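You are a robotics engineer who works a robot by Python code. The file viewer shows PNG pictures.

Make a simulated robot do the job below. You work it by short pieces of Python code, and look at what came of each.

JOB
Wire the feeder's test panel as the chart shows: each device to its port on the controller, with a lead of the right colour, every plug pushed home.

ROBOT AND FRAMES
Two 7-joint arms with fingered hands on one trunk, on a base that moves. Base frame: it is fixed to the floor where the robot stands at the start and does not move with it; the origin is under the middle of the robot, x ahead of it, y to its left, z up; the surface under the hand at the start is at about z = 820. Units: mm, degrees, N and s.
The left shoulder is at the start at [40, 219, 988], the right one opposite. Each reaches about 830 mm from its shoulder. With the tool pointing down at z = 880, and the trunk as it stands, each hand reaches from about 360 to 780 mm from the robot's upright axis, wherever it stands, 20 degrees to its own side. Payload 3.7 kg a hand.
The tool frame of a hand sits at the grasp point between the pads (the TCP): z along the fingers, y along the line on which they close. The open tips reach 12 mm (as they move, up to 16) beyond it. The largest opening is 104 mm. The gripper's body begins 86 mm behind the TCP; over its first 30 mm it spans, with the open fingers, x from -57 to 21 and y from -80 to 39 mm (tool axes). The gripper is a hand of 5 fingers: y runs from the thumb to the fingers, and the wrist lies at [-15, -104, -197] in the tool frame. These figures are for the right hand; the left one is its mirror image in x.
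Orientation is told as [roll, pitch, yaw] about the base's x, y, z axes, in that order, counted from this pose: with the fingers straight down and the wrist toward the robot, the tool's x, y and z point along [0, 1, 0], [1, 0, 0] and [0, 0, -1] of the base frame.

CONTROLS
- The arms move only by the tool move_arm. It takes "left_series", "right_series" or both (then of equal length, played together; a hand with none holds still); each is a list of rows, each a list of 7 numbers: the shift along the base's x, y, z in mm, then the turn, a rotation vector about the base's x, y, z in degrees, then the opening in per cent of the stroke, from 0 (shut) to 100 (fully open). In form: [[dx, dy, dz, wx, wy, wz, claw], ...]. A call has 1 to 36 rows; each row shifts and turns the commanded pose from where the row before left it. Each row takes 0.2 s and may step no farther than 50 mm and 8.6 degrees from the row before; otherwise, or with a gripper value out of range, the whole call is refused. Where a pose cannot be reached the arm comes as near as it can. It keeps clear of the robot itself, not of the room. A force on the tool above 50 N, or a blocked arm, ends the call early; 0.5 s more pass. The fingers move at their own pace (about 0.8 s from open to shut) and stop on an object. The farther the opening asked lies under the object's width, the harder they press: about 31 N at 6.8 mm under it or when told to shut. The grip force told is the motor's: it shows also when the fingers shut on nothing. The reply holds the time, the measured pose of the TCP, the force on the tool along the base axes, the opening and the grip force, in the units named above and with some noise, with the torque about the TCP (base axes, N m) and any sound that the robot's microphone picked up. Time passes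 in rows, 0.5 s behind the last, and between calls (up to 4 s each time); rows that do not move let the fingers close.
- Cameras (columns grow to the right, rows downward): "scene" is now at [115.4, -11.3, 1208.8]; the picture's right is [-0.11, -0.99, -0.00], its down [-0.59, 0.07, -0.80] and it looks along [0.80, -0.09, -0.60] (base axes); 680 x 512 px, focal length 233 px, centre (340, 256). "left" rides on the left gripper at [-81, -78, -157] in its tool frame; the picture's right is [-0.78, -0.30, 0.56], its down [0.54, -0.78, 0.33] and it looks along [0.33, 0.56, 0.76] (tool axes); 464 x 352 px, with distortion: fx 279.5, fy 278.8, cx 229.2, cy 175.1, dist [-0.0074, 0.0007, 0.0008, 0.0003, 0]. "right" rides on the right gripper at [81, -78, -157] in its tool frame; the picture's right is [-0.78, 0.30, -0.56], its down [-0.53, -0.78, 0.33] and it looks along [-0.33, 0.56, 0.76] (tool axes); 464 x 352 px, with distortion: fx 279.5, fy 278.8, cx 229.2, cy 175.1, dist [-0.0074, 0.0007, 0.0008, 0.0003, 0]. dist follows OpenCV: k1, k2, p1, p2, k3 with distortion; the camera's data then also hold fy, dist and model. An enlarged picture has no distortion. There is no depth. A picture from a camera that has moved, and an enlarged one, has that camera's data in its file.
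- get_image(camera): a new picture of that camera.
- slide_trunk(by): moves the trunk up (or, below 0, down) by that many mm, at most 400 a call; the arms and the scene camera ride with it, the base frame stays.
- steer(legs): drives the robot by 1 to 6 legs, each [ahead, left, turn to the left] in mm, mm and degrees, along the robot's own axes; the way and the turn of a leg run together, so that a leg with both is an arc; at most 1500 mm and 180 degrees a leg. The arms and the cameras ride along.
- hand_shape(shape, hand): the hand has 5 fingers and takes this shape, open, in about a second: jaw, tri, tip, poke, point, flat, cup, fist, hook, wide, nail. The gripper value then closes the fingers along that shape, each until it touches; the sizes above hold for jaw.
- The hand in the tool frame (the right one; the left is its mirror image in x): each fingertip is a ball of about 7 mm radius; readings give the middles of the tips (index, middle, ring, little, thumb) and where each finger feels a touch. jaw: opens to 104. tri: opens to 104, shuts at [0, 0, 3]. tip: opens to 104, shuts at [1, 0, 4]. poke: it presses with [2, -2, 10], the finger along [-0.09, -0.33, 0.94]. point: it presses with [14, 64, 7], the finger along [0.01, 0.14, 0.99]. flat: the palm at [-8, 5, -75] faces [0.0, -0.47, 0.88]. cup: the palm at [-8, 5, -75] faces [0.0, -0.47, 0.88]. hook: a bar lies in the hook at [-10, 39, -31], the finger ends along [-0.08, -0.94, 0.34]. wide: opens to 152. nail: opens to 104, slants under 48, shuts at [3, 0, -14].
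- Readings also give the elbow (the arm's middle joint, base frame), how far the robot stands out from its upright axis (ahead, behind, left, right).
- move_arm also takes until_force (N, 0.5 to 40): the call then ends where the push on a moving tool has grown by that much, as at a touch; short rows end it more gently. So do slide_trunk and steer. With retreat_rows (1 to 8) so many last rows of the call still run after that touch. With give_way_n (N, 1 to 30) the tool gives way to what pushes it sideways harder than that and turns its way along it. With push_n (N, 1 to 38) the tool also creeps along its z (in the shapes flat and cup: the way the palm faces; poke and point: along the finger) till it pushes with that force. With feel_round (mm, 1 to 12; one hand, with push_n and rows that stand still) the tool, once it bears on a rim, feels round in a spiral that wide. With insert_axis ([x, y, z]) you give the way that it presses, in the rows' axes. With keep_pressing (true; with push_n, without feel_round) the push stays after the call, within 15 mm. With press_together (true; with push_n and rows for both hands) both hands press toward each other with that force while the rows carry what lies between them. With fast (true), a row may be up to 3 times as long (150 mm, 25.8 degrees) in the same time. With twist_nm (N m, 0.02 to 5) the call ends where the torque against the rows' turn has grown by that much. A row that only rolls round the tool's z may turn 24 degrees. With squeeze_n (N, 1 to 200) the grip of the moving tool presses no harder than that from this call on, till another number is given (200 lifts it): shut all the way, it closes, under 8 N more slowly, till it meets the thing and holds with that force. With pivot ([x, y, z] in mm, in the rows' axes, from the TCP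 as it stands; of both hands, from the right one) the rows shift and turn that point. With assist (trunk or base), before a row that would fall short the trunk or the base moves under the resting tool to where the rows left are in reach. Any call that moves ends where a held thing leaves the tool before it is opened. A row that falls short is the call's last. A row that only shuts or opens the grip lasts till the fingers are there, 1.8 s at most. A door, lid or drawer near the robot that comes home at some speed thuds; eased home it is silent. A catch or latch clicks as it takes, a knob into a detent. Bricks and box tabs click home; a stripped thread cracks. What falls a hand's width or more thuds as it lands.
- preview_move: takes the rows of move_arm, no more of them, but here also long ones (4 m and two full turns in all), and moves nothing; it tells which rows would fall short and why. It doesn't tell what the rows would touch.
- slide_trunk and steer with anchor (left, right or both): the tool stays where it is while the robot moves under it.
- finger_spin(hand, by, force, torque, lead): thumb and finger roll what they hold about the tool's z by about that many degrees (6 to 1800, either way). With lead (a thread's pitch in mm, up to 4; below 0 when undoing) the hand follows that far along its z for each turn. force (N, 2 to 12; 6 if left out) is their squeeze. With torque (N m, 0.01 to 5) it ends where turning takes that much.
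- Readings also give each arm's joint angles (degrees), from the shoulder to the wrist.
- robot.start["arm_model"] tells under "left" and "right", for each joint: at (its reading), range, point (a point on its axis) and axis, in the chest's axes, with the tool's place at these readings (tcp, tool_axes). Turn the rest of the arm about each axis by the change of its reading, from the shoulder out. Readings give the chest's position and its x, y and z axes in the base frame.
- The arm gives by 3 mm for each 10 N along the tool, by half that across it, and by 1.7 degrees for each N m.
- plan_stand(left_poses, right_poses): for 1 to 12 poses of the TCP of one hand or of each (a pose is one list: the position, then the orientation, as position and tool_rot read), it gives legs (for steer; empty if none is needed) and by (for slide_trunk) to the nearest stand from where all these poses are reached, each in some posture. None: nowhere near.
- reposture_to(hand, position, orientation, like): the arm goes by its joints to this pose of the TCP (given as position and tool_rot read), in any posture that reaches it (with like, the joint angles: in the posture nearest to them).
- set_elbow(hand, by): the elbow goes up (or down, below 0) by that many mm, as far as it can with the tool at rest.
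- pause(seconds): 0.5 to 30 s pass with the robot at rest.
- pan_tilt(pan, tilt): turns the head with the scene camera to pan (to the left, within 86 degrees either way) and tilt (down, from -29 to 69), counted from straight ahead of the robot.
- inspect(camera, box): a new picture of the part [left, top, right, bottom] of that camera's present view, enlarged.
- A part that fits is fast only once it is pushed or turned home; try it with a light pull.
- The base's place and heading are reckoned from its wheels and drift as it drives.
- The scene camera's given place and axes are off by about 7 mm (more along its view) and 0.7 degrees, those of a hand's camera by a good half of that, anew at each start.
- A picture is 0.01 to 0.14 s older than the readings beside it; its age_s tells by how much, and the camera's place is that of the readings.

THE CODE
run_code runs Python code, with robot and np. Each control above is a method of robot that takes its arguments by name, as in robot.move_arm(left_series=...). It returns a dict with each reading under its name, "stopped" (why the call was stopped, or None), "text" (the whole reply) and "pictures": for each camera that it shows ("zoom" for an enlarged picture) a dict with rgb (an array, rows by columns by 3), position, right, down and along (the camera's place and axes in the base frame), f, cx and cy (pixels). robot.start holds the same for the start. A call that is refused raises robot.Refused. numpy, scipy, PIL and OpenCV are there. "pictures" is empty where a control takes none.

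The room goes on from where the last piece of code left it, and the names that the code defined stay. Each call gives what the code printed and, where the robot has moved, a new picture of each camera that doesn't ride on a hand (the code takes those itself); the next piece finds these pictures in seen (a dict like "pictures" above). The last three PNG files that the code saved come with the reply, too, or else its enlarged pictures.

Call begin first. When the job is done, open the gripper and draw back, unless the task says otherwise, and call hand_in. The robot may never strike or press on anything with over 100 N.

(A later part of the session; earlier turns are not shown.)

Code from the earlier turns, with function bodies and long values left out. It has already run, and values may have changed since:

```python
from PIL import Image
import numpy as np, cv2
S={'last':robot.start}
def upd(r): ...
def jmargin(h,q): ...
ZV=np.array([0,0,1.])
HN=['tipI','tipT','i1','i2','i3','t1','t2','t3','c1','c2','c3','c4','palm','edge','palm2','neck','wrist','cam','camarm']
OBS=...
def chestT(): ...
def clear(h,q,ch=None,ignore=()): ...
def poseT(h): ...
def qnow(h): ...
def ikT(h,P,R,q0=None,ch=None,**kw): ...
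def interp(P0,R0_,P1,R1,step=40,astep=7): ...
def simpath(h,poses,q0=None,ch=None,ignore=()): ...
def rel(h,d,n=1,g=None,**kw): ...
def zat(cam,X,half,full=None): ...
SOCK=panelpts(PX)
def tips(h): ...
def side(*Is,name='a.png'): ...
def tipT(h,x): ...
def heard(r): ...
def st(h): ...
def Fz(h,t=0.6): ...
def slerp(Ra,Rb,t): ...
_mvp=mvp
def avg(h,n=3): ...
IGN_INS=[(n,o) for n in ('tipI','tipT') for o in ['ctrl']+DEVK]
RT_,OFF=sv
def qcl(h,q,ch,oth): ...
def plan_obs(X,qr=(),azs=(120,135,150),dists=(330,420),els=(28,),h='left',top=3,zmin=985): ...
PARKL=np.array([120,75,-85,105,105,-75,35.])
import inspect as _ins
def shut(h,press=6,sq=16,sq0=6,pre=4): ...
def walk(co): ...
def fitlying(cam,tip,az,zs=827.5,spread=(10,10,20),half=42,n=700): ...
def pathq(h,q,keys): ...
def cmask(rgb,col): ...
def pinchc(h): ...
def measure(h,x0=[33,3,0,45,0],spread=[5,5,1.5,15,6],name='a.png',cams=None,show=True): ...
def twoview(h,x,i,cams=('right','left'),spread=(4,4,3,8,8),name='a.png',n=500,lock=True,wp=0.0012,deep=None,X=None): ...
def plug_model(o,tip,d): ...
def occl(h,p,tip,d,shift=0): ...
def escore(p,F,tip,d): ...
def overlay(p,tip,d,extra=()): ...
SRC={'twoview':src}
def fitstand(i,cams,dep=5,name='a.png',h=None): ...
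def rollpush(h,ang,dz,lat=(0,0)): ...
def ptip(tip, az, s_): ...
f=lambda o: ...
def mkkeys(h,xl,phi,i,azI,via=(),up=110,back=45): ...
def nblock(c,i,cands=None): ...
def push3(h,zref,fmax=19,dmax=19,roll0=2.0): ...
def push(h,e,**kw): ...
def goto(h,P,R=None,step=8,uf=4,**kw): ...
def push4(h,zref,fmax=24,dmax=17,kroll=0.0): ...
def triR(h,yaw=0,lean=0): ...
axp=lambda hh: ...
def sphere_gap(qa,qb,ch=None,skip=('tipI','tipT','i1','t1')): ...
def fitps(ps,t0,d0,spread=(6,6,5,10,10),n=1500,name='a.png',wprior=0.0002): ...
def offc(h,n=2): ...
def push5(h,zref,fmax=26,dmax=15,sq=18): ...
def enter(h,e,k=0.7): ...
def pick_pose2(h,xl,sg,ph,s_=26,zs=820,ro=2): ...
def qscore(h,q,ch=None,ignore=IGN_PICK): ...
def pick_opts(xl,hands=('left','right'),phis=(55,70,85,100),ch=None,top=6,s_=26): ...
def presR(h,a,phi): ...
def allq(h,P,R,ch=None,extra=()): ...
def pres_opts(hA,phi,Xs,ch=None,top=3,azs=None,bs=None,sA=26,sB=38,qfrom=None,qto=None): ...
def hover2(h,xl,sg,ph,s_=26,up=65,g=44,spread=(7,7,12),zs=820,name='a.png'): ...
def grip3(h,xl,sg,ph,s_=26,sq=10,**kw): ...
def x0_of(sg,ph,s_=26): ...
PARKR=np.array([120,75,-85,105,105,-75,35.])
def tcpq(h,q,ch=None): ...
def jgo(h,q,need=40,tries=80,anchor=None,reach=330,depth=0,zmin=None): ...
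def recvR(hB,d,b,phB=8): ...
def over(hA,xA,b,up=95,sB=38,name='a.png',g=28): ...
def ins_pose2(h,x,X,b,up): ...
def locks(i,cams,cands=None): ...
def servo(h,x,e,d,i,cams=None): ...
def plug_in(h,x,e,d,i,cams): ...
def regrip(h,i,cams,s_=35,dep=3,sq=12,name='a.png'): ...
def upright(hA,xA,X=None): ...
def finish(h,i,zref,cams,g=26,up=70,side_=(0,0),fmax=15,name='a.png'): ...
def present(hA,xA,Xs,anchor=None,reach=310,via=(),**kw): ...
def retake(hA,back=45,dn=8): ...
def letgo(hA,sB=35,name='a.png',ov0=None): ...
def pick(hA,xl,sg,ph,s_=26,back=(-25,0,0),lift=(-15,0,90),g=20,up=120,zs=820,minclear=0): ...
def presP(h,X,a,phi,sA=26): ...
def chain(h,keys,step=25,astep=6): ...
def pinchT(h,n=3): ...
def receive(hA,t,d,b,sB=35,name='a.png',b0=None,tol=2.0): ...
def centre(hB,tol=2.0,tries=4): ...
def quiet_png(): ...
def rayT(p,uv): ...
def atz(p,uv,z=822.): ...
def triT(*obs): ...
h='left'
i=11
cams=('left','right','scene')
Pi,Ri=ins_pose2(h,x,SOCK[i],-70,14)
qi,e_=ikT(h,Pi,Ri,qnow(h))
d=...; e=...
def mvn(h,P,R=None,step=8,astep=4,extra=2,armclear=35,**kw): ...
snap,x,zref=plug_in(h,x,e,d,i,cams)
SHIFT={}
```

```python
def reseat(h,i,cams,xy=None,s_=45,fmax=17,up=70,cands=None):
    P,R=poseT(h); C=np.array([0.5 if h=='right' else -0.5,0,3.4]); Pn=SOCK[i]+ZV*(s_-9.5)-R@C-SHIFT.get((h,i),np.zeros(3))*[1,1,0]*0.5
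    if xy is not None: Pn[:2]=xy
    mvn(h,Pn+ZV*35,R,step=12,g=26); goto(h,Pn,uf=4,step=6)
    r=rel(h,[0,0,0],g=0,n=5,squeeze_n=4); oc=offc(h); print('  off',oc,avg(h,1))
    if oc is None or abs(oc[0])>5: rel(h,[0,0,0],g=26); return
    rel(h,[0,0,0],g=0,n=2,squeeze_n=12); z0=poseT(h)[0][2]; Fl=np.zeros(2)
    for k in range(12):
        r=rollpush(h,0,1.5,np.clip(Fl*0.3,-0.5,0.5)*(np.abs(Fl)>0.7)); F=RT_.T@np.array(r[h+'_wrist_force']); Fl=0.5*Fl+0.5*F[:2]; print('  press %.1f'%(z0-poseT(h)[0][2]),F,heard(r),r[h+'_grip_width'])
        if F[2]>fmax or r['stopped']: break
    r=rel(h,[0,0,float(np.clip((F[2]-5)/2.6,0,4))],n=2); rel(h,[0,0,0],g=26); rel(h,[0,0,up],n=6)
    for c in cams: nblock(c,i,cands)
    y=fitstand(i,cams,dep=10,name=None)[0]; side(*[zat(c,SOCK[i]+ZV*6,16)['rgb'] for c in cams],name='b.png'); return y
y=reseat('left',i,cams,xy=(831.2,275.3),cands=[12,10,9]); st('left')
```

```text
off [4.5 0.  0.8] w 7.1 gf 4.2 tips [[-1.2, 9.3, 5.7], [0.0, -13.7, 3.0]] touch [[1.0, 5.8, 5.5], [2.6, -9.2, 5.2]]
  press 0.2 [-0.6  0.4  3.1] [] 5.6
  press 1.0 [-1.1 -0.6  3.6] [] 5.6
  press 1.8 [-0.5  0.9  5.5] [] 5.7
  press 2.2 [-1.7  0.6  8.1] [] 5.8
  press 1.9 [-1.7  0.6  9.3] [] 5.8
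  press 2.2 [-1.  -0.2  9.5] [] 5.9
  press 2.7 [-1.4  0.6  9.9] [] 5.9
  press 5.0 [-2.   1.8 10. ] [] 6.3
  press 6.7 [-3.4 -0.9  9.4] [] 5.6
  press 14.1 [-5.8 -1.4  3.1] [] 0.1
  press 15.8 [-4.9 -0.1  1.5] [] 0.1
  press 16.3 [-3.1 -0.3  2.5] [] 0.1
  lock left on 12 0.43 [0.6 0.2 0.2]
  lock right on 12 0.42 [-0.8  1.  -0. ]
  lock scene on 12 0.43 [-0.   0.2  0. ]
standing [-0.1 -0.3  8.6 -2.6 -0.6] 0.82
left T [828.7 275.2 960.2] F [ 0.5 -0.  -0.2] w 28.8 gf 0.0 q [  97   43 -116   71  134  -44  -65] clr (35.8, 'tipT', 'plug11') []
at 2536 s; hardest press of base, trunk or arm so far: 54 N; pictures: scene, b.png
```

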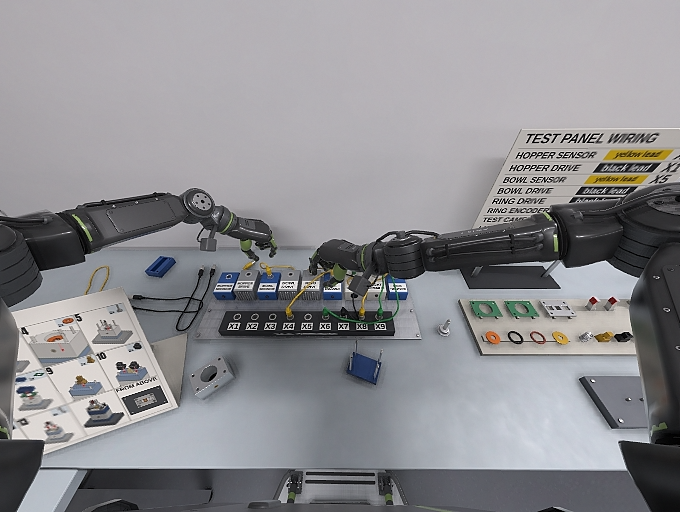

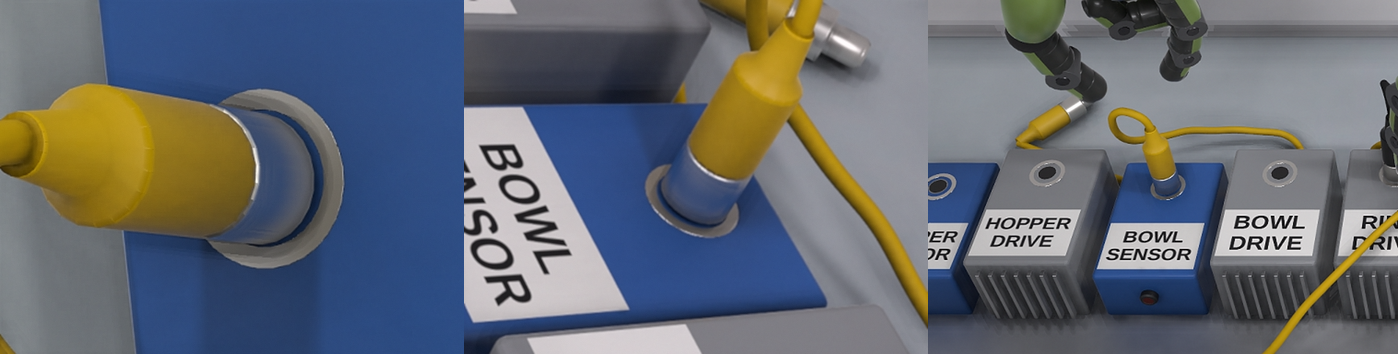

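```python
def reseat(h,i,cams,xy=None,s_=39,fmax=18,up=70,cands=None,sq=15):
    P,R=poseT(h); C=np.array([0.5 if h=='right' else -0.5,0,3.4]); Pn=SOCK[i]+ZV*(s_-9.5)-R@C-SHIFT.get((h,i),np.zeros(3))*[1,1,0]*0.5
    if xy is not None: Pn[:2]=xy
    mvn(h,Pn+ZV*35,R,step=12,g=26); goto(h,Pn,uf=4,step=6)
    if not centre(h,1.5,tries=5): rel(h,[0,0,0],g=26); return
    rel(h,[0,0,0],g=0,n=2,squeeze_n=sq); z0=poseT(h)[0][2]; Fl=np.zeros(2); Fm=0
    for k in range(12):
        r=rollpush(h,0,1.5,np.clip(Fl*0.3,-0.5,0.5)*(np.abs(Fl)>0.7)); F=RT_.T@np.array(r[h+'_wrist_force']); Fl=0.5*Fl+0.5*F[:2]; print('  press %.1f'%(z0-poseT(h)[0][2]),F,heard(r),r[h+'_grip_width'],tips(h)[0][0],tips(h)[1][0])
        Fm=max(Fm,F[2])
        if F[2]>fmax or r['stopped'] or r[h+'_grip_width']<2 or z0-poseT(h)[0][2]>9: break
    r=rel(h,[0,0,float(np.clip((F[2]-5)/2.6,0,4))],n=2); rel(h,[0,0,0],g=26); rel(h,[0,0,up],n=6)
    for c in cams: nblock(c,i,cands)
    y=fitstand(i,cams,dep=10,name=None)[0]; side(*[zat(c,SOCK[i]+ZV*6,16)['rgb'] for c in cams],name='b.png'); return y
y=reseat('left',i,cams,xy=(832.8,275.9),cands=[12,10,9]); st('left')
```

```text
try 0 off [2.2 0.  0.2] w 11.4 gf 3.7 tips [[-1.3, 10.2, 4.0], [0.8, -16.6, 3.1]] touch [[0.0, 5.2, 3.6], [1.9, -9.8, 2.4]]
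  try 1 off [-2.9  0.   0.4] w 8.8 gf 4.0 tips [[-0.6, 10.9, 4.4], [0.0, -15.2, 2.6]] touch [[-1.0, 6.0, 4.1], [-0.9, -8.0, 3.5]]
  try 2 off [-2.3  0.  -0.7] w 11.0 gf 4.2 tips [[-1.1, 12.3, 5.1], [0.8, -14.4, 2.6]] touch [[-0.6, 6.9, 4.3], [-0.8, -9.4, 3.1]]
  try 3 off [ 0.5  0.  -1.5] w 9.7 gf 3.1 tips [[-1.2, 11.5, 4.4], [1.0, -14.4, 3.5]] touch [[0.1, 7.3, 4.0], [0.2, -8.2, 2.2]]
   held [ 0.1  0.  -1.1] w 9.0 gf 4.4 tips [[-1.2, 11.5, 4.4], [1.0, -14.4, 3.5]] touch [[-0.2, 6.3, 4.2], [0.2, -8.0, 2.9]]
  try 4 off [1.1 0.  0.2] w 10.9 gf 4.1 tips [[-1.0, 10.7, 4.3], [0.0, -15.2, 2.6]] touch [[-0.5, 6.0, 4.0], [-0.3, -8.9, 2.5]]
   held [-0.1  0.   0.6] w 7.1 gf 4.4 tips [[-0.4, 10.7, 5.1], [0.3, -14.3, 3.2]] touch [[-0.1, 5.9, 5.4], [0.2, -9.9, 3.8]]
left T [832.3 275.9 900.8] F [-0.6  0.5  0.4] w 28.5 gf 0.2 q [  86   40 -111   65  133  -41  -71] clr (3.7, 'tipT', 'plug11') []
at 2575 s; hardest press of base, trunk or arm so far: 54 N; pictures: scene
```

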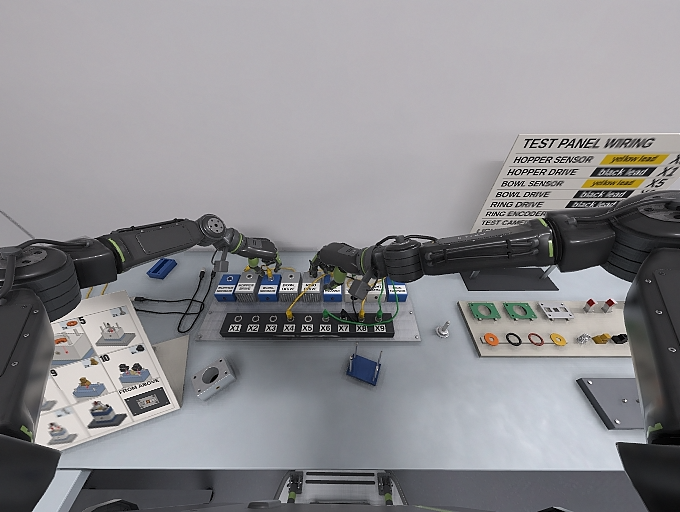

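```python
def press_home(h,i,cams,fmax=18,up=70,cands=None,sq=15):
    rel(h,[0,0,0],g=0,n=2,squeeze_n=sq); z0=poseT(h)[0][2]; Fl=np.zeros(2)
    for k in range(12):
        r=rollpush(h,0,1.5,np.clip(Fl*0.3,-0.5,0.5)*(np.abs(Fl)>0.7)); F=RT_.T@np.array(r[h+'_wrist_force']); Fl=0.5*Fl+0.5*F[:2]; print('  press %.1f'%(z0-poseT(h)[0][2]),F,heard(r),r[h+'_grip_width'],r[h+'_gripper_force'],tips(h)[0][0],tips(h)[1][0])
        if F[2]>fmax or r['stopped'] or r[h+'_grip_width']<2 or z0-poseT(h)[0][2]>9: break
    im=zat(cams[1],SOCK[i]+ZV*6,16)['rgb']
    r=rel(h,[0,0,float(np.clip((F[2]-5)/2.6,0,4))],n=2); rel(h,[0,0,0],g=26); rel(h,[0,0,up],n=6)
    for c in cams: nblock(c,i,cands)
    y=fitstand(i,cams,dep=10,name=None)[0]; side(im,*[zat(c,SOCK[i]+ZV*6,16)['rgb'] for c in cams[:2]],name='b.png'); return y
r=rel(h,[0,0,0],g=0,n=5,squeeze_n=4); oc=offc(h); print(oc,avg(h,1))
if abs(oc[0])<2: press_home(h,i,cams,cands=[12,10,9])
```

```text
[ 2.8  0.  -0.1] w 11.2 gf 4.2 tips [[-1.4, 12.3, 4.2], [-0.3, -15.1, 2.7]] touch [[0.3, 7.5, 3.8], [-0.4, -9.0, 2.9]]
at 2579 s; hardest press of base, trunk or arm so far: 54 N; pictures: scene
```

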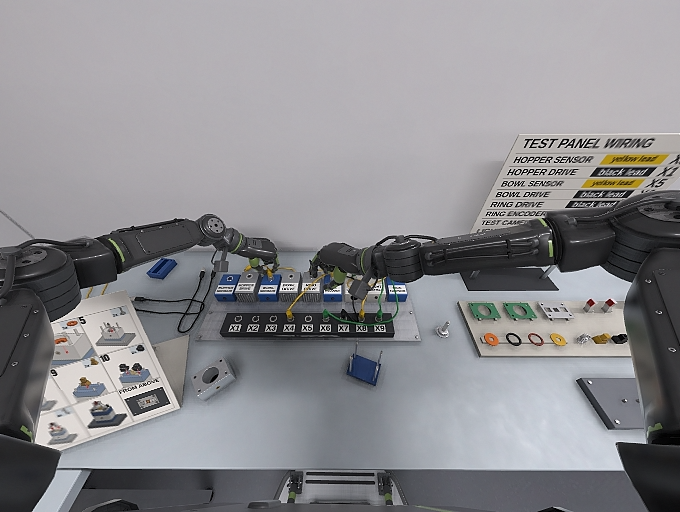

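```python
oc=offc(h,6); print(oc)
if abs(oc[0])>1.8:
    rel(h,[0,0,0],g=24); rel(h,poseT(h)[1][:,0]*oc[0]*0.35,n=1); rel(h,[0,0,0],n=2); r=rel(h,[0,0,0],g=0,n=5,squeeze_n=4); oc=offc(h,6); print(oc,avg(h,1))
if abs(oc[0])<2.2: press_home(h,i,cams,cands=[12,10,9])
```

```text
[1.7 0.  0.3]
  press 2.1 [-1.8  1.2  3.7] [] 11.0 15.2 -0.2 -0.6
  press 2.4 [-1.3  0.4  4.4] [] 10.6 15.2 -0.2 -0.6
  press 2.9 [-1.2  1.5  5.8] [] 10.7 15.3 -0.2 -0.8
  press 3.1 [-0.4  0.6  7.8] [] 10.6 15.1 -0.2 -0.8
  press 4.3 [-2.3  0.5  9.2] [] 10.7 14.9 -0.5 -0.8
  press 3.6 [-1.2  0.5  9.5] [] 11.6 15.2 -0.5 0.6
  press 3.9 [-3.   0.4 10.3] [] 11.7 15.2 -0.5 0.6
  press 5.8 [-2.8  0.7 11.8] [] 11.7 14.9 -1.4 0.6
  press 13.1 [-7.7  2.1  3.9] [] 7.1 0.1 -5.9 -0.6
  lock left on 12 0.44 [-1.7 -1.4 -0.3]
  lock right on 12 0.42 [-0.7  0.8 -0. ]
  lock scene on 12 0.42 [-0.1  0.1 -0.1]
standing [-0.2 -0.6  8.  -2.5  1.7] 0.83
at 2596 s; hardest press of base, trunk or arm so far: 54 N; pictures: scene, b.png
```

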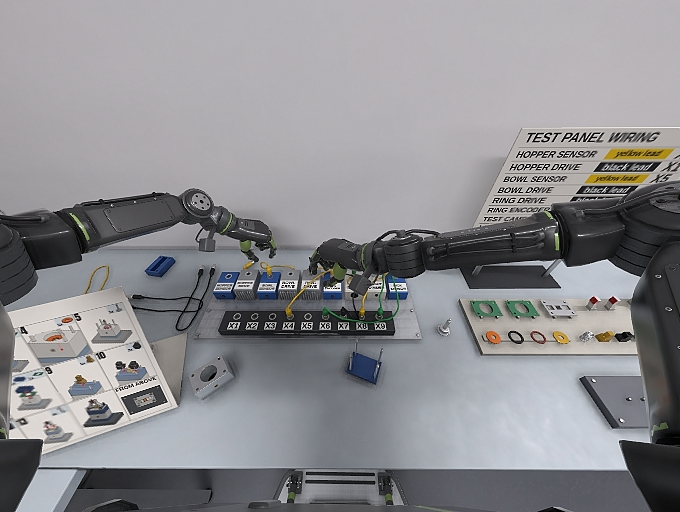

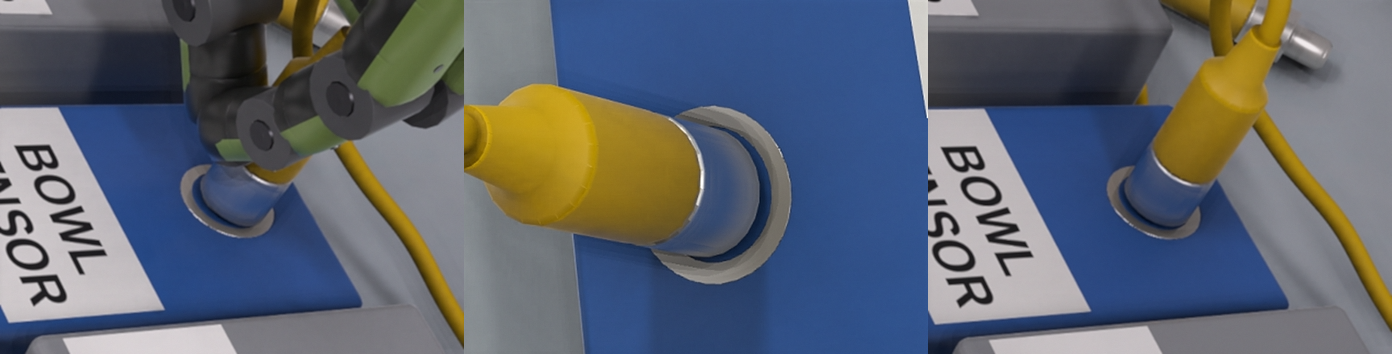

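```python
def centre2(h,tol=1.3,tries=5):
    R=poseT(h)[1]
    for k in range(tries):
        r=rel(h,[0,0,0],g=0,n=5,squeeze_n=4); oc=offc(h,5); print('  try',k,'off',oc,'w',r[h+'_grip_width'])
        if oc is None: return False
        if abs(oc[0])<tol: return True
        rel(h,[0,0,0],g=24); rel(h,R[:,0]*np.clip(oc[0]*0.3,-2,2),n=1); rel(h,[0,0,0],n=2)
    return False
def stroke(h,dz=14,sq=16):
    rel(h,[0,0,0],g=0,n=2,squeeze_n=sq); z0=poseT(h)[0][2]
    dp=RT_@np.array([0,0,-dz/4.]); r=upd(robot.move_arm(**{h+'_series':[[*map(float,dp),0,0,0,0]]*4}))
    F=RT_.T@np.array(r[h+'_wrist_force']); print('  stroke %.1f'%(z0-poseT(h)[0][2]),F,heard(r),'w',r[h+'_grip_width'],r[h+'_gripper_force'],r['stopped']); return F
P,R=poseT(h); Pn=np.array([832.9,276.0,899.5]); mvn(h,Pn+ZV*35,R,step=12,g=26); goto(h,Pn,uf=4,step=6)
if centre2(h):
    F=stroke(h,14)
    if F[2]<17 and S['last'][h+'_grip_width']>5 and F[2]>9:
        r=rel(h,[0,0,-float(np.clip((18-F[2])/1.3,1,5))],n=1); F=RT_.T@np.array(r[h+'_wrist_force']); print(F,heard(r),r[h+'_grip_width'])
    r=rel(h,[0,0,float(np.clip((F[2]-5)/2.6,0,5))],n=1); rel(h,[0,0,0],g=26); rel(h,[0,0,70],n=6)
    for c in cams: nblock(c,i,[12,10,9])
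    y=fitstand(i,cams,dep=10,name=None)[0]; side(*[zat(c,SOCK[i]+ZV*6,16)['rgb'] for c in cams[:2]],name='b.png')
```

```text
try 0 off [ 0.9  0.  -0.6] w 10.4
  stroke 5.3 [-1.3  2.5 13.9] [] w 9.0 15.5 None
[-2.5  1.9 16.7] [] 9.4
  lock left on 12 0.45 [-2.  -2.  -0.1]
  lock right on 12 0.42 [-0.7  0.9 -0. ]
  lock scene on 12 0.43 [-0.1  0.1 -0.1]
standing [-0.4 -0.4  8.7 -0.4  2.6] 0.84
at 2611 s; hardest press of base, trunk or arm so far: 54 N; pictures: scene, b.png
```

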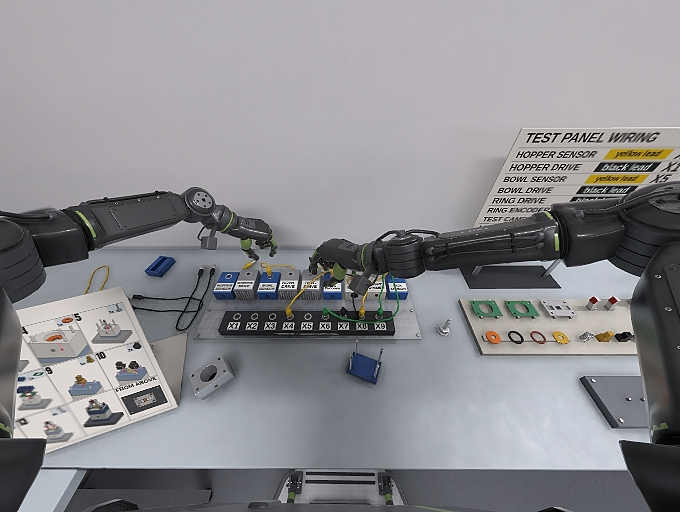

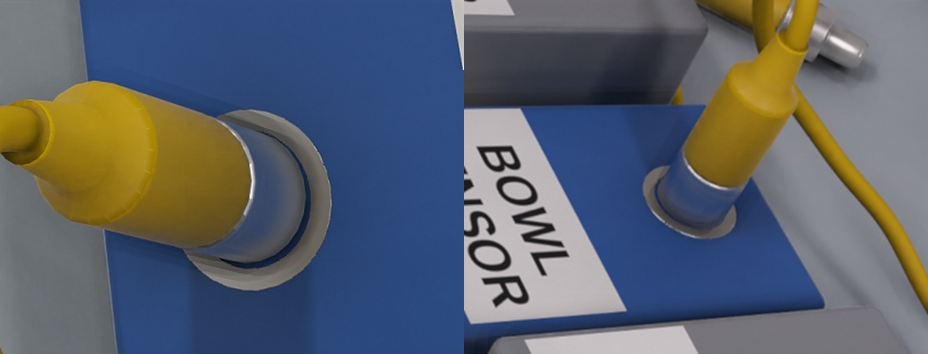

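```python
P,R=poseT(h); Pn=np.array([832.9,276.0,899.5]); mvn(h,Pn+ZV*35,R,step=12,g=26); goto(h,Pn,uf=4,step=6)
if centre2(h):
    F=stroke(h,21,sq=19)
    r=rel(h,[0,0,float(np.clip((F[2]-4)/1.6,0,12))],n=2); print(Fz(h,.5)); rel(h,[0,0,0],g=26); rel(h,[0,0,70],n=6)
    for c in cams: nblock(c,i,[12,10,9])
    y=fitstand(i,cams,dep=10,name=None)[0]; side(*[zat(c,SOCK[i]+ZV*6,16)['rgb'] for c in cams[:2]],zat('right',SOCK[14]+ZV*6,16)['rgb'],name='b.png')
```

```text
try 0 off [-2.9  0.   0.8] w 11.5
  try 1 off [-2.9  0.  -0.6] w 10.2
  try 2 off [ 1.7  0.  -0.5] w 8.1
  try 3 off [ 1.2  0.  -0.5] w 12.9
  stroke 8.9 [-3.8  4.5 21.1] [] w 11.0 19.5 None
[-0.9  0.5  4.4]
  lock left on 12 0.44 [-2.5 -1.5 -0.6]
  lock right on 12 0.41 [-0.7  0.9 -0.1]
  lock scene on 12 0.43 [-0.   0.1 -0. ]
standing [-0.2 -0.5  8.9 -1.4  1.9] 0.84
at 2647 s; hardest press of base, trunk or arm so far: 54 N; pictures: scene, b.png
```

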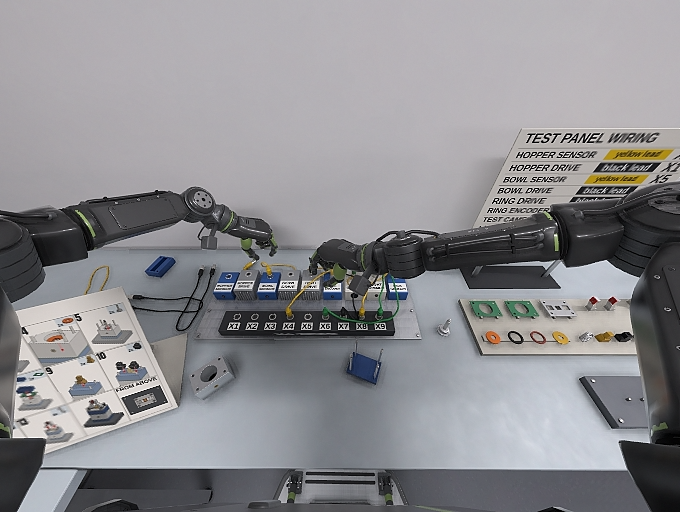

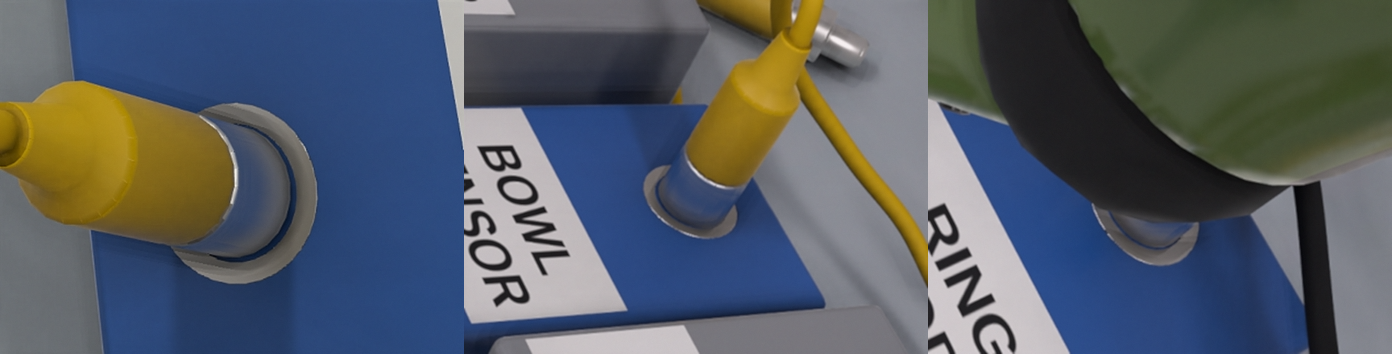

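```python
rel('left',[0,0,70],n=3); rel('right',[0,-20,70],n=3); jgo('right',PARKR); jgo('left',PARKL)
r=upd(robot.slide_trunk(by=40)); print(chestT()[0])
xl,ov=fitlying('scene',(935,330),-35,spread=(25,25,25),half=55); side(ov,name='a.png')
po=pick_opts(xl,hands=('left','right'),top=10,phis=(55,70,85,100))
p=zat('scene',np.array([850,260,860.]),170); Image.fromarray(p['rgb']).save('b.png')
```

```text
right T [ 687.9 -242.8 1261.5] F [0.3 0.6 1.2] w 23.1 gf 0.0 q [119  75 -84 105 105 -76  36] clr (129.0, 'i2', 'chart') []
left T [ 685.6  341.4 1258.9] F [-0.1 -0.1  0.7] w 29.3 gf 0.2 q [116  75 -81 105 104 -76  35] clr (206.0, 'tipT', 'sign') []
[ 238.7   47.6 1232.7]
lying [942.6 361.2 -37.8] 0.76
113 ('left', 1, 85) [ 55   9 -13  32 -11 -63  61] 30 (32.3, 't2', 'dev1')
96 ('left', 1, 70) [ 43  13  -8  50  -3 -58  62] 36 (18.0, 'c4', 'dev0')
66 ('left', 1, 55) [ 35  15  -3  58   5 -46  63] 38 (-1.2, 'edge', 'dev0')
at 2656 s; hardest press of base, trunk or arm so far: 54 N; pictures: scene, a.png, b.png
```

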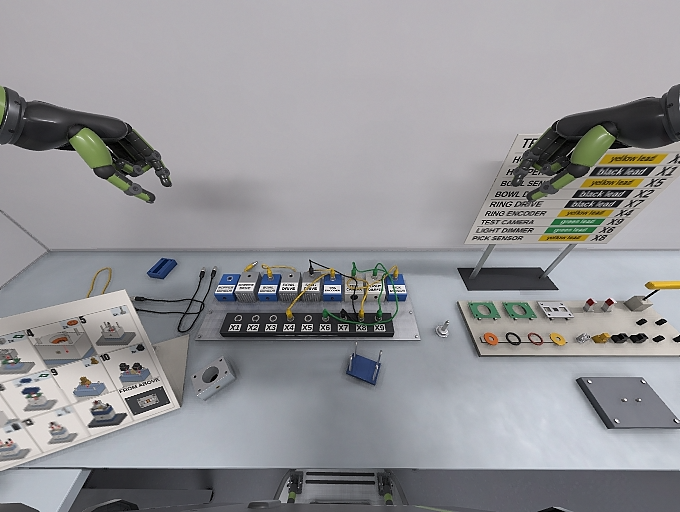

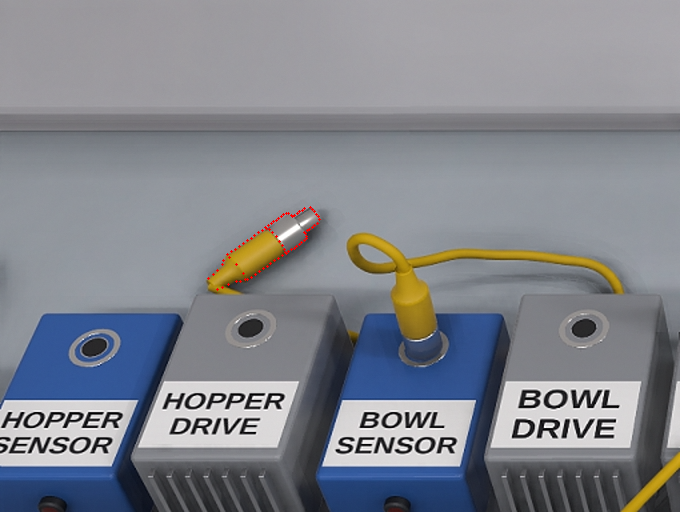

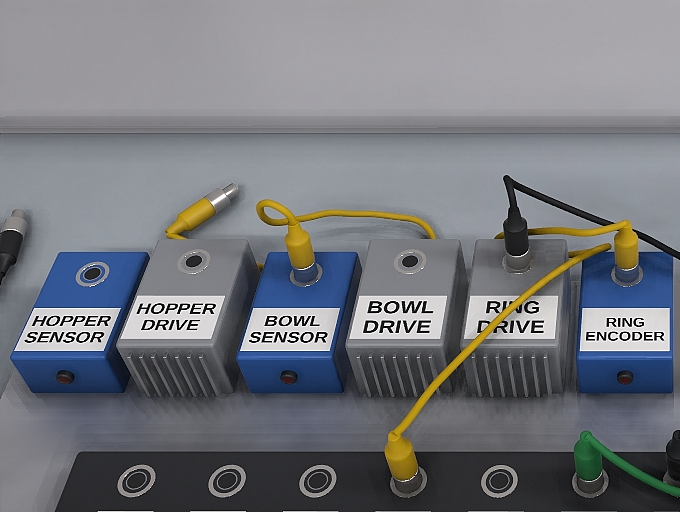

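```python
hA='left'; sg,ph=1,90
pick_opts(xl,hands=('left',),phis=(88,92,96))
xA=pick(hA,xl,sg,ph,back=(-10,0,0),lift=(-10,0,100),up=130); st('left')
```

```text
106 ('left', 1, 88) [ 59   7 -14  26 -13 -62  61] 24 (34.5, 't2', 'dev1')
left T [911.8 376.2 963.3] F [ 0.1 -0.2  0.6] w 29.3 gf 0.1 q [  97   25 -126   52   79  -63   88] clr (47.0, 'cam', 'wall') []
lying [939.6 363.9 -38.5] 0.88
down err [ 0.2  0.9 -0.6] [[-3.0, 18.8, 11.9], None, None, None, None] True F [ 0.1 -1.3  2.5]
  shut w 8.0 7.8 F [1.4 1.9 6.3] z 833.5 [[-1.8, 10.1, 7.1], None, None, None, [-0.3, -5.5, 3.0]]
  lifted w 7.8 gf 11.6 tips [[0.1, 11.8, 3.3], [-0.6, -11.5, 3.3]] touch [[-2.2, 7.8, 4.0], [0.0, -6.5, 2.9]]
w 7.8 gf 12.0 tips [[0.1, 11.8, 3.3], [-0.6, -11.5, 3.3]] touch [[-2.1, 8.0, 3.9], [-0.9, -6.7, 2.9]] [-3.7  0.   1.3]
inhand [30.   4.5  2.8 93.   2.9] 0.87 w 7.8 gf 12.3
left T [910.2 380.3 940. ] F [-0.8 -0.3 -0.6] w 7.8 gf 12.3 q [  92   27 -118   52   71  -64   87] clr (49.3, 'cam', 'wall') []
at 2673 s; hardest press of base, trunk or arm so far: 54 N; pictures: scene, a.png
```

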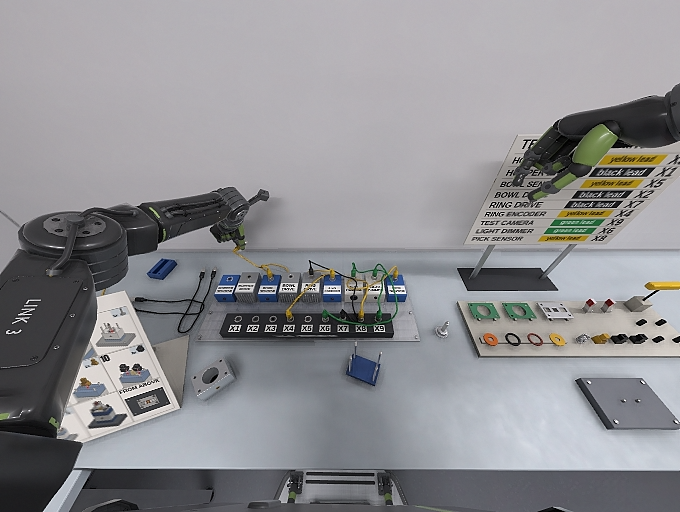

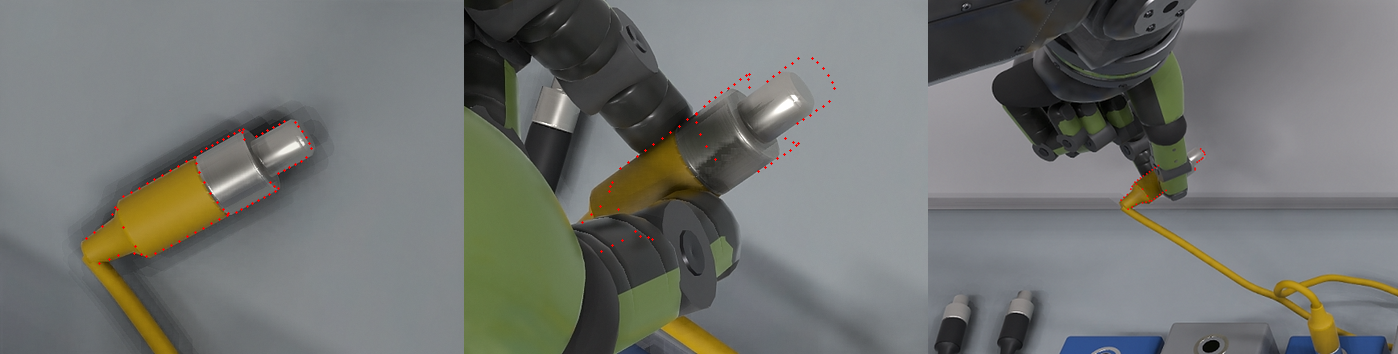

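```python
P0,R0_=poseT('left')
for X_,a_ in (((830,280,1050),45),((800,250,1050),45),((780,230,1050),50),((780,230,1050),35)):
    K1=presP('left',(850,320,1150),a_+10,90); K2=presP('left',X_,a_,90)
    keys=[((890,360,1060),slerp(R0_,K1[1],0.3)),K1,K2]; s_=simpath('left',chain('left',keys,step=20)); print(X_,a_,s_,qcl('left',s_['q'],chestT(),qnow('right')))
    R=recvR('right',-ZV,a_-15); P=np.array(X_)+ZV*35-R@[0,0,3.4]; qs=allq('right',P,R,chestT())
    if qs: q=max(qs,key=lambda q:qscore('right',q,chestT(),())); print('    R',np.round(q).astype(int),round(jmargin('right',q)),sphere_gap(s_['q'],q))
```

```text
(830, 280, 1050) 45 {'err': np.float64(0.0), 'jm': 1, 'dj': 5, 'clear': (54.5, 'i2', 'wall'), 'q': array([ 109.,   26., -146.,  113.,   -3.,  -88.,   50.])} (np.float64(65.65962241825275), 999)
(800, 250, 1050) 45 {'err': np.float64(0.0), 'jm': 1, 'dj': 5, 'clear': (54.5, 'i2', 'wall'), 'q': array([ 110.,   20., -146.,  118.,    2.,  -96.,   52.])} (np.float64(79.70755713132272), np.float64(73.21738672515175))
    R [ 92 -18 -81  49  58 -72  38] 5 (1, 'fore', 'cam')
(780, 230, 1050) 50 {'err': np.float64(0.0), 'jm': 1, 'dj': 4, 'clear': (54.0, 'cam', 'wall'), 'q': array([ 110.,   11., -145.,  118.,   14., -103.,   56.])} (np.float64(92.90323115554796), np.float64(69.08305144821452))
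    R [ 91 -11 -81  63  58 -74  38] 12 (-24, 'fore', 'cam')
(780, 230, 1050) 35 {'err': np.float64(0.2), 'jm': 1, 'dj': 5, 'clear': (54.7, 'i2', 'wall'), 'q': array([ 109.,   25., -146.,  125.,  -11.,  -94.,   48.])} (np.float64(99.7694105329927), np.float64(72.75128492719978))
    R [ 93 -15 -84  59  56 -80  53] 8 (11, 'fore', 'cam')
at 2673 s; hardest press of base, trunk or arm so far: 54 N; pictures: none, as the robot has not moved
```

```python
mvn('left',(870,350,1110),R0_,step=15); print(avg('left',1))
PO=pres_opts('left',92,[(820,260,1050),(780,220,1050),(740,180,1060),(820,180,1070),(700,200,1050)],top=8,sA=25,sB=35,azs=list(range(-30,76,15)),bs=[0,15,30,45,60,80],qfrom=qnow('left'))
p=zat('scene',np.array([850,300,980.]),190); Image.fromarray(p['rgb']).save('b.png')
```

```text
w 7.4 gf 12.1 tips [[-3.9, 11.2, 5.7], [-1.0, -11.0, 3.1]] touch [[-2.4, 8.0, 3.8], [-0.5, -6.8, 3.3]]
290 [ 820.  180. 1070.] a 60 [ 40   8 -54  99 -50 -85 -25] b 30 [ 93  -6 -79  61  59 -75  36] off 60 (25, 'c1', 'tipT')
289 [ 820.  180. 1070.] a 60 [ 40   8 -54  99 -50 -85 -25] b 45 [ 91  -3 -76  62  65 -70  18] off 75 (18, 'c2', 't1')
283 [ 740.  180. 1060.] a 60 [ 25   6 -52 113 -62 -86 -33] b 30 [ 95   0 -84  84  60 -80  53] off 60 (25, 'c1', 'tipT')
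283 [ 740.  180. 1060.] a 60 [ 25   6 -52 113 -62 -86 -33] b 45 [ 91   3 -80  85  62 -75  36] off 75 (18, 'c2', 't1')
282 [ 740.  180. 1060.] a 75 [ 25  -6 -46 100 -76 -90 -32] b 45 [ 91   3 -80  85  62 -75  36] off 60 (25, 'c1', 'tipT')
282 [ 820.  180. 1070.] a 75 [ 44  -1 -53  84 -58 -95 -22] b 45 [ 91  -3 -76  62  65 -70  18] off 60 (25, 'c1', 'tipT')
280 [ 820.  180. 1070.] a 45 [ 37  18 -53 110 -40 -73 -26] b 30 [ 93  -6 -79  61  59 -75  36] off 75 (18, 'c2', 't1')
280 [ 740.  180. 1060.] a 75 [ 25  -6 -46 100 -76 -90 -32] b 60 [ 88   5 -76  83  68 -70  16] off 75 (18, 'c2', 't1')
at 2677 s; hardest press of base, trunk or arm so far: 54 N; pictures: scene, b.png
```

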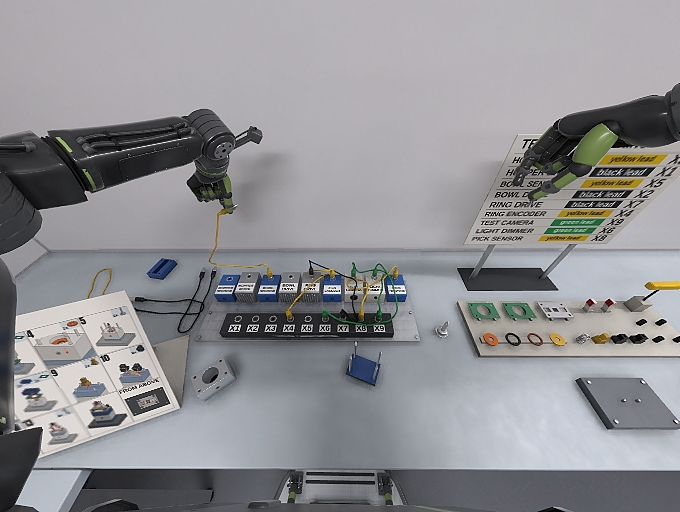

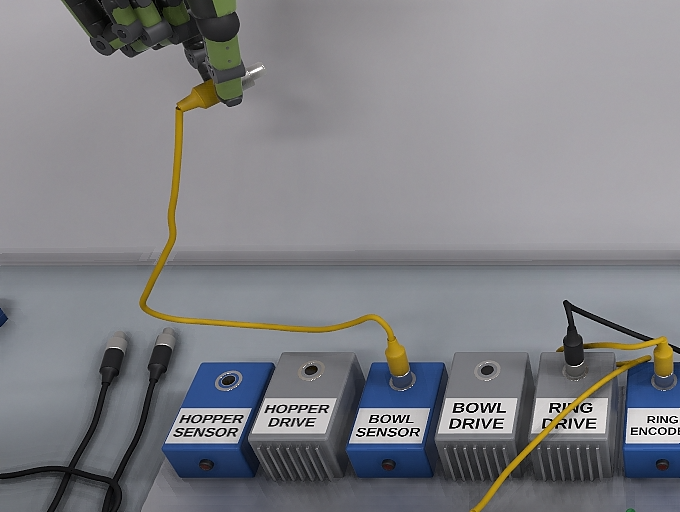

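```python
o=PO[0]; jgo('left',o[2][4],anchor=np.array([832,277,930.]),reach=300,zmin=1040); print(avg('left',1),offc('left',2))
xA,ov=measure(hA,x0=[25,3.4,0,98,0],spread=[4,3,1.5,16,10],cams=[hA,'scene']); t,d=tipT(hA,xA); print(t,d)
p=zat('scene',np.array([820,230,980.]),190); Image.fromarray(p['rgb']).save('b.png')
```

```text
via [ 86  16 -86  91  14 -88  35] [72.6 -9.9]
left T [ 817.1  176.7 1097.7] F [-0.2 -0.7 -0.2] w 7.0 gf 12.1 q [  59   17  -78   99  -32 -100   -8] clr (68.1, 'fore', 'sign') []
  (posture differs by 23)
w 6.4 gf 12.1 tips [[-0.4, 10.9, 3.9], [1.0, -12.2, 3.1]] touch [[-1.7, 8.2, 3.7], [-0.1, -6.1, 3.3]] [-0.8  0.  -0.5]
inhand [24.9  6.5  1.7 88.3  1. ] 0.91 w 6.4 gf 12.2
[ 823.   182.7 1073. ] [ 0.  0. -1.]
at 2684 s; hardest press of base, trunk or arm so far: 54 N; pictures: scene, a.png, b.png
```

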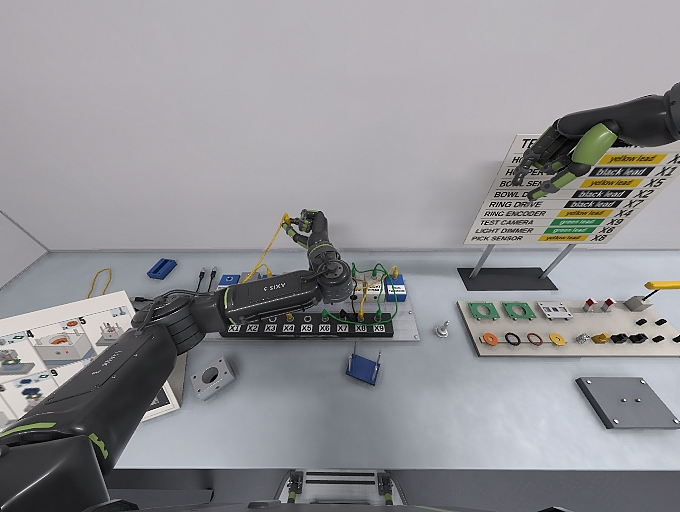

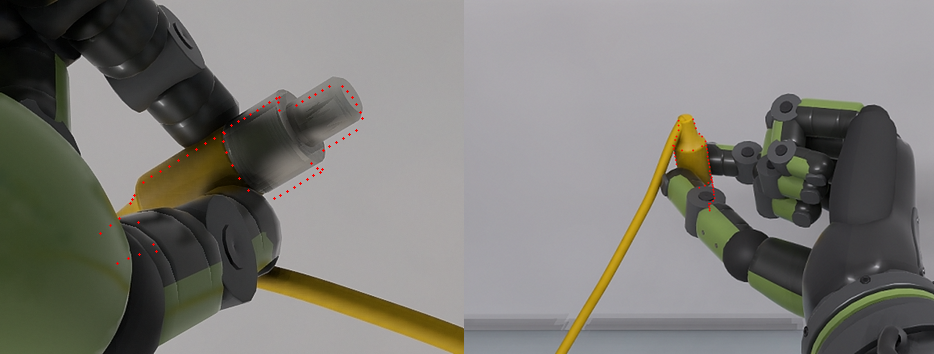

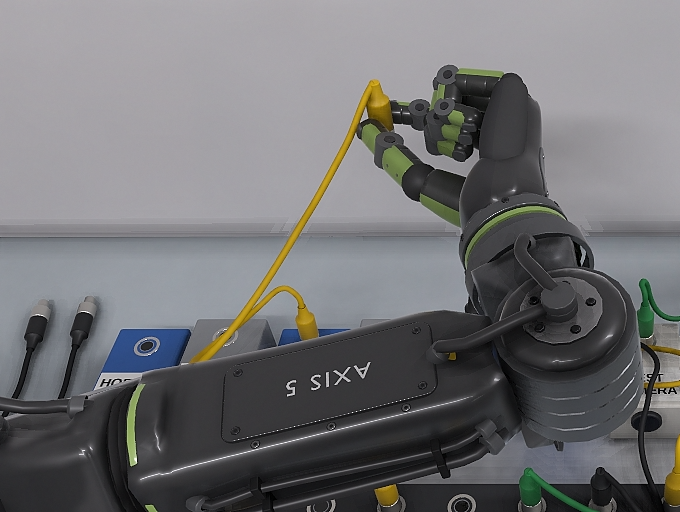

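```python
b=36
tA,dA=over(hA,xA,b,sB=35,up=100,name='b.png'); print(tA,dA,offc(hA,1))
x=receive(hA,tA,dA,b,sB=34); h='right'; print(offc(h,1))
```

```text
right T [ 820.5  181.8 1261.7] F [-1.2 -0.5 -0.5] w 26.6 gf 0.1 q [113  -6 -84  51  83 -72  23] clr (142.3, 'c3', 'wall') []
plug [ 827.8  185.6 1070.5] [   7.    4. -100.] sc 0.69
[ 827.8  185.6 1070.5] [ 0.1  0.  -1. ] [-0.6  0.   0. ]
  axis shift [-6.8 -2.7 -0.6] sA 28.6
plug [ 825.1  185.  1070.7] [   6.    6. -100.] sc 0.45
  corr [-1.2 -0.5 -0.1] kin [ 0.7 -3.  -0.1] cam [-0.4  1.6 -0.4]
  try 0 off [ 5.6  0.  -0.4] w 7.3 gf 3.5 tips [[1.1, 10.4, 4.7], [0.4, -13.0, 2.7]] touch [[3.0, 7.0, 4.7], [3.8, -8.3, 3.4]]
  try 1 off [ 1.7 -0.   0.8] w 10.5 gf 4.0 tips [[0.7, 13.2, 3.9], [-1.0, -12.9, 3.5]] touch [[0.5, 8.3, 3.5], [1.2, -7.4, 3.6]]
   held [1.6 0.  1.3] w 10.6 gf 10.1 tips [[0.5, 12.7, 4.2], [-0.6, -12.0, 2.9]] touch [[2.0, 7.8, 2.8], [0.7, -8.1, 3.7]]
  alone w 8.7 gf 4.2 tips [[1.5, 12.7, 3.3], [-0.7, -12.9, 4.5]] touch [[2.0, 6.4, 4.7], [-0.2, -7.4, 3.4]]
inhand [36.9 -0.4  1.4  5.4 -2.8] 1.1 w 8.7 gf 4.2
[ 1.3 -0.  -1.3]
at 2717 s; hardest press of base, trunk or arm so far: 54 N; pictures: scene, b.png, a.png
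```

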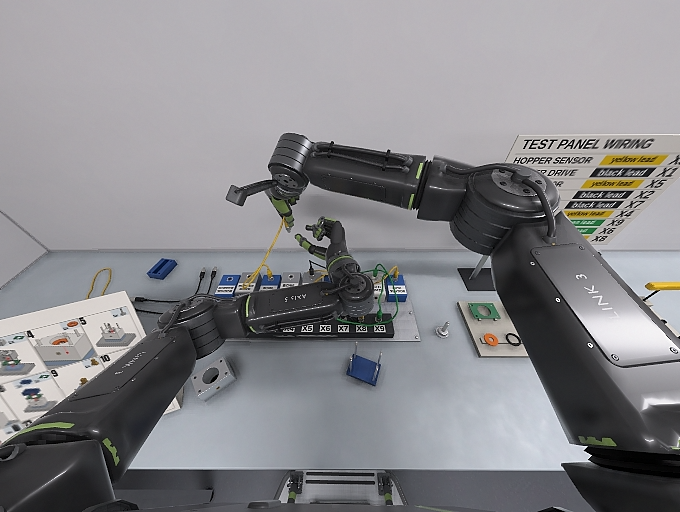

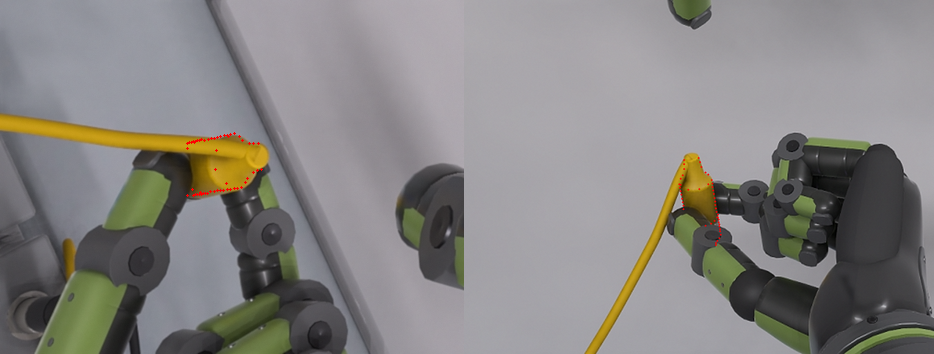

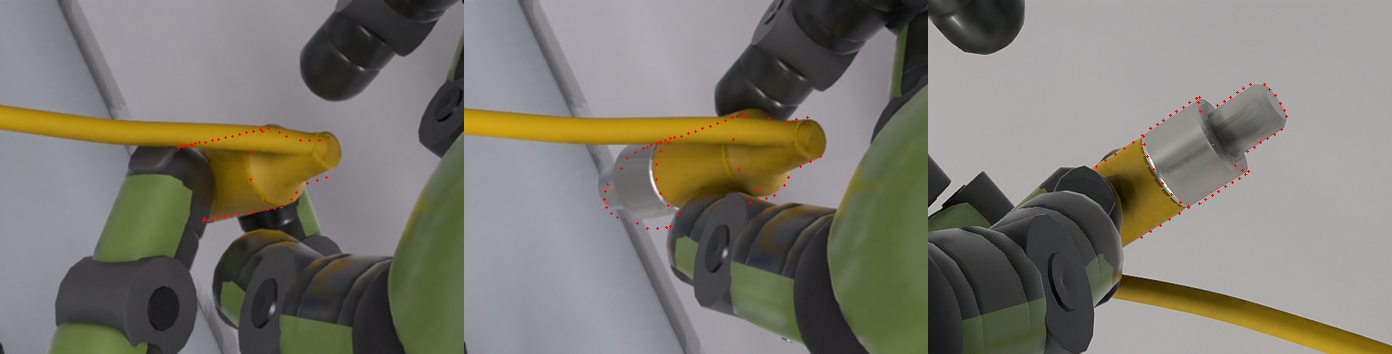

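```python
i=4; cams=('right','left','scene')
Pi,Ri=ins_pose2(h,x,SOCK[i],42,14); qi,e_=ikT(h,Pi,Ri,qnow(h)); print(Pi,np.round(qi).astype(int),e_,jmargin(h,qi),clear(h,qi,ignore=IGN_INS))
Pl,Rl=poseT('left'); mvn('left',Pl+[-90,-20,20],Rl,step=20,extra=0)
ARCHV=[-200,300]
ob=plan_obs(SOCK[i],[qi,qnow(h)],azs=(110,122,135,145),dists=(380,450),els=(27,35),h='left',top=4)
OBS['hang']=(np.array([820,260,980.]),np.array([25,85,110.]),np.eye(3))
try: jgo('left',ob[0][8])
finally: OBS.pop('hang')
print(offc(h,1))
```

```text
[692.7 140.6 906.6] [  83   11 -109   99   39  -54   67] 0.003744187175816287 33.79579535054327 (22.0, 'tipT', 'plug5')
180 (135, 450, 35, 60, 8) [ 572.7  322.2 1006.8] [-16  50  27 128  99 -75 -59] ((76.6, 'palm2', 'sign'), 103) 999
179 (135, 450, 35, 60, 8) [ 572.7  322.2 1006.8] [ 78 100 -95 128 131 -36 -80] ((76.6, 'palm2', 'sign'), 103) 999
179 (135, 450, 35, 60, 8) [ 572.7  322.2 1006.8] [ 78 100 -95 128 131 -36 -80] ((76.6, 'palm2', 'sign'), 103) 999
179 (135, 450, 35, 60, 25) [ 602.4  330.9 1053.8] [-19  46  35 129 102 -66 -64] ((80.4, 't2', 'sign'), 125) 999
Traceback (most recent call last):
  File "code387", line 7, in <module>
    try: jgo('left',ob[0][8])
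         ~~~^^^^^^^^^^^^^^^^^
  File "code249", line 32, in jgo
    else: raise RuntimeError('no clear way (need %.0f) %s'%(need,w))
          ^^^^^^^^^^^^^^^^^^^^^^^^^^^^^^^^^^^^^^^^^^^^^^^^^^^^^^^^^^
RuntimeError: no clear way (need 40) [ 39.4 -34.4]
at 2718 s; hardest press of base, trunk or arm so far: 54 N; pictures: scene
```

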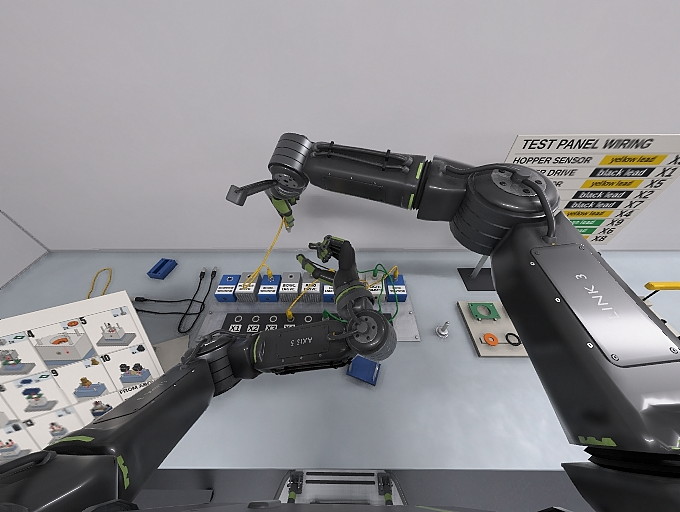

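```python
OBS['hang']=(np.array([820,260,980.]),np.array([25,85,110.]),np.eye(3))
try:
    for k in (1,4,5,6,7):
        try: print(k,ob[k][1:6],np.round(ob[k][8])); jgo('left',ob[k][8],tries=160); break
        except RuntimeError as ex:
            print(ex)
            if 'stopped' in str(ex): break
finally: OBS.pop('hang')
print(offc(h,1))
```

```text
1 (135, 450, 35, 60, 8) [ 78. 100. -95. 128. 131. -36. -80.]
via [  85   37 -101  135   35  -66  -52] [49.9 -2.9]
left T [ 572.2  324.  1009.8] F [0.2 0.1 0.3] w 24.9 gf 0.2 q [ 77 100 -94 128 131 -36 -80] clr (78.0, 'palm2', 'sign') []
[ 1.3  0.  -0.5]
at 2725 s; hardest press of base, trunk or arm so far: 54 N; pictures: scene
```

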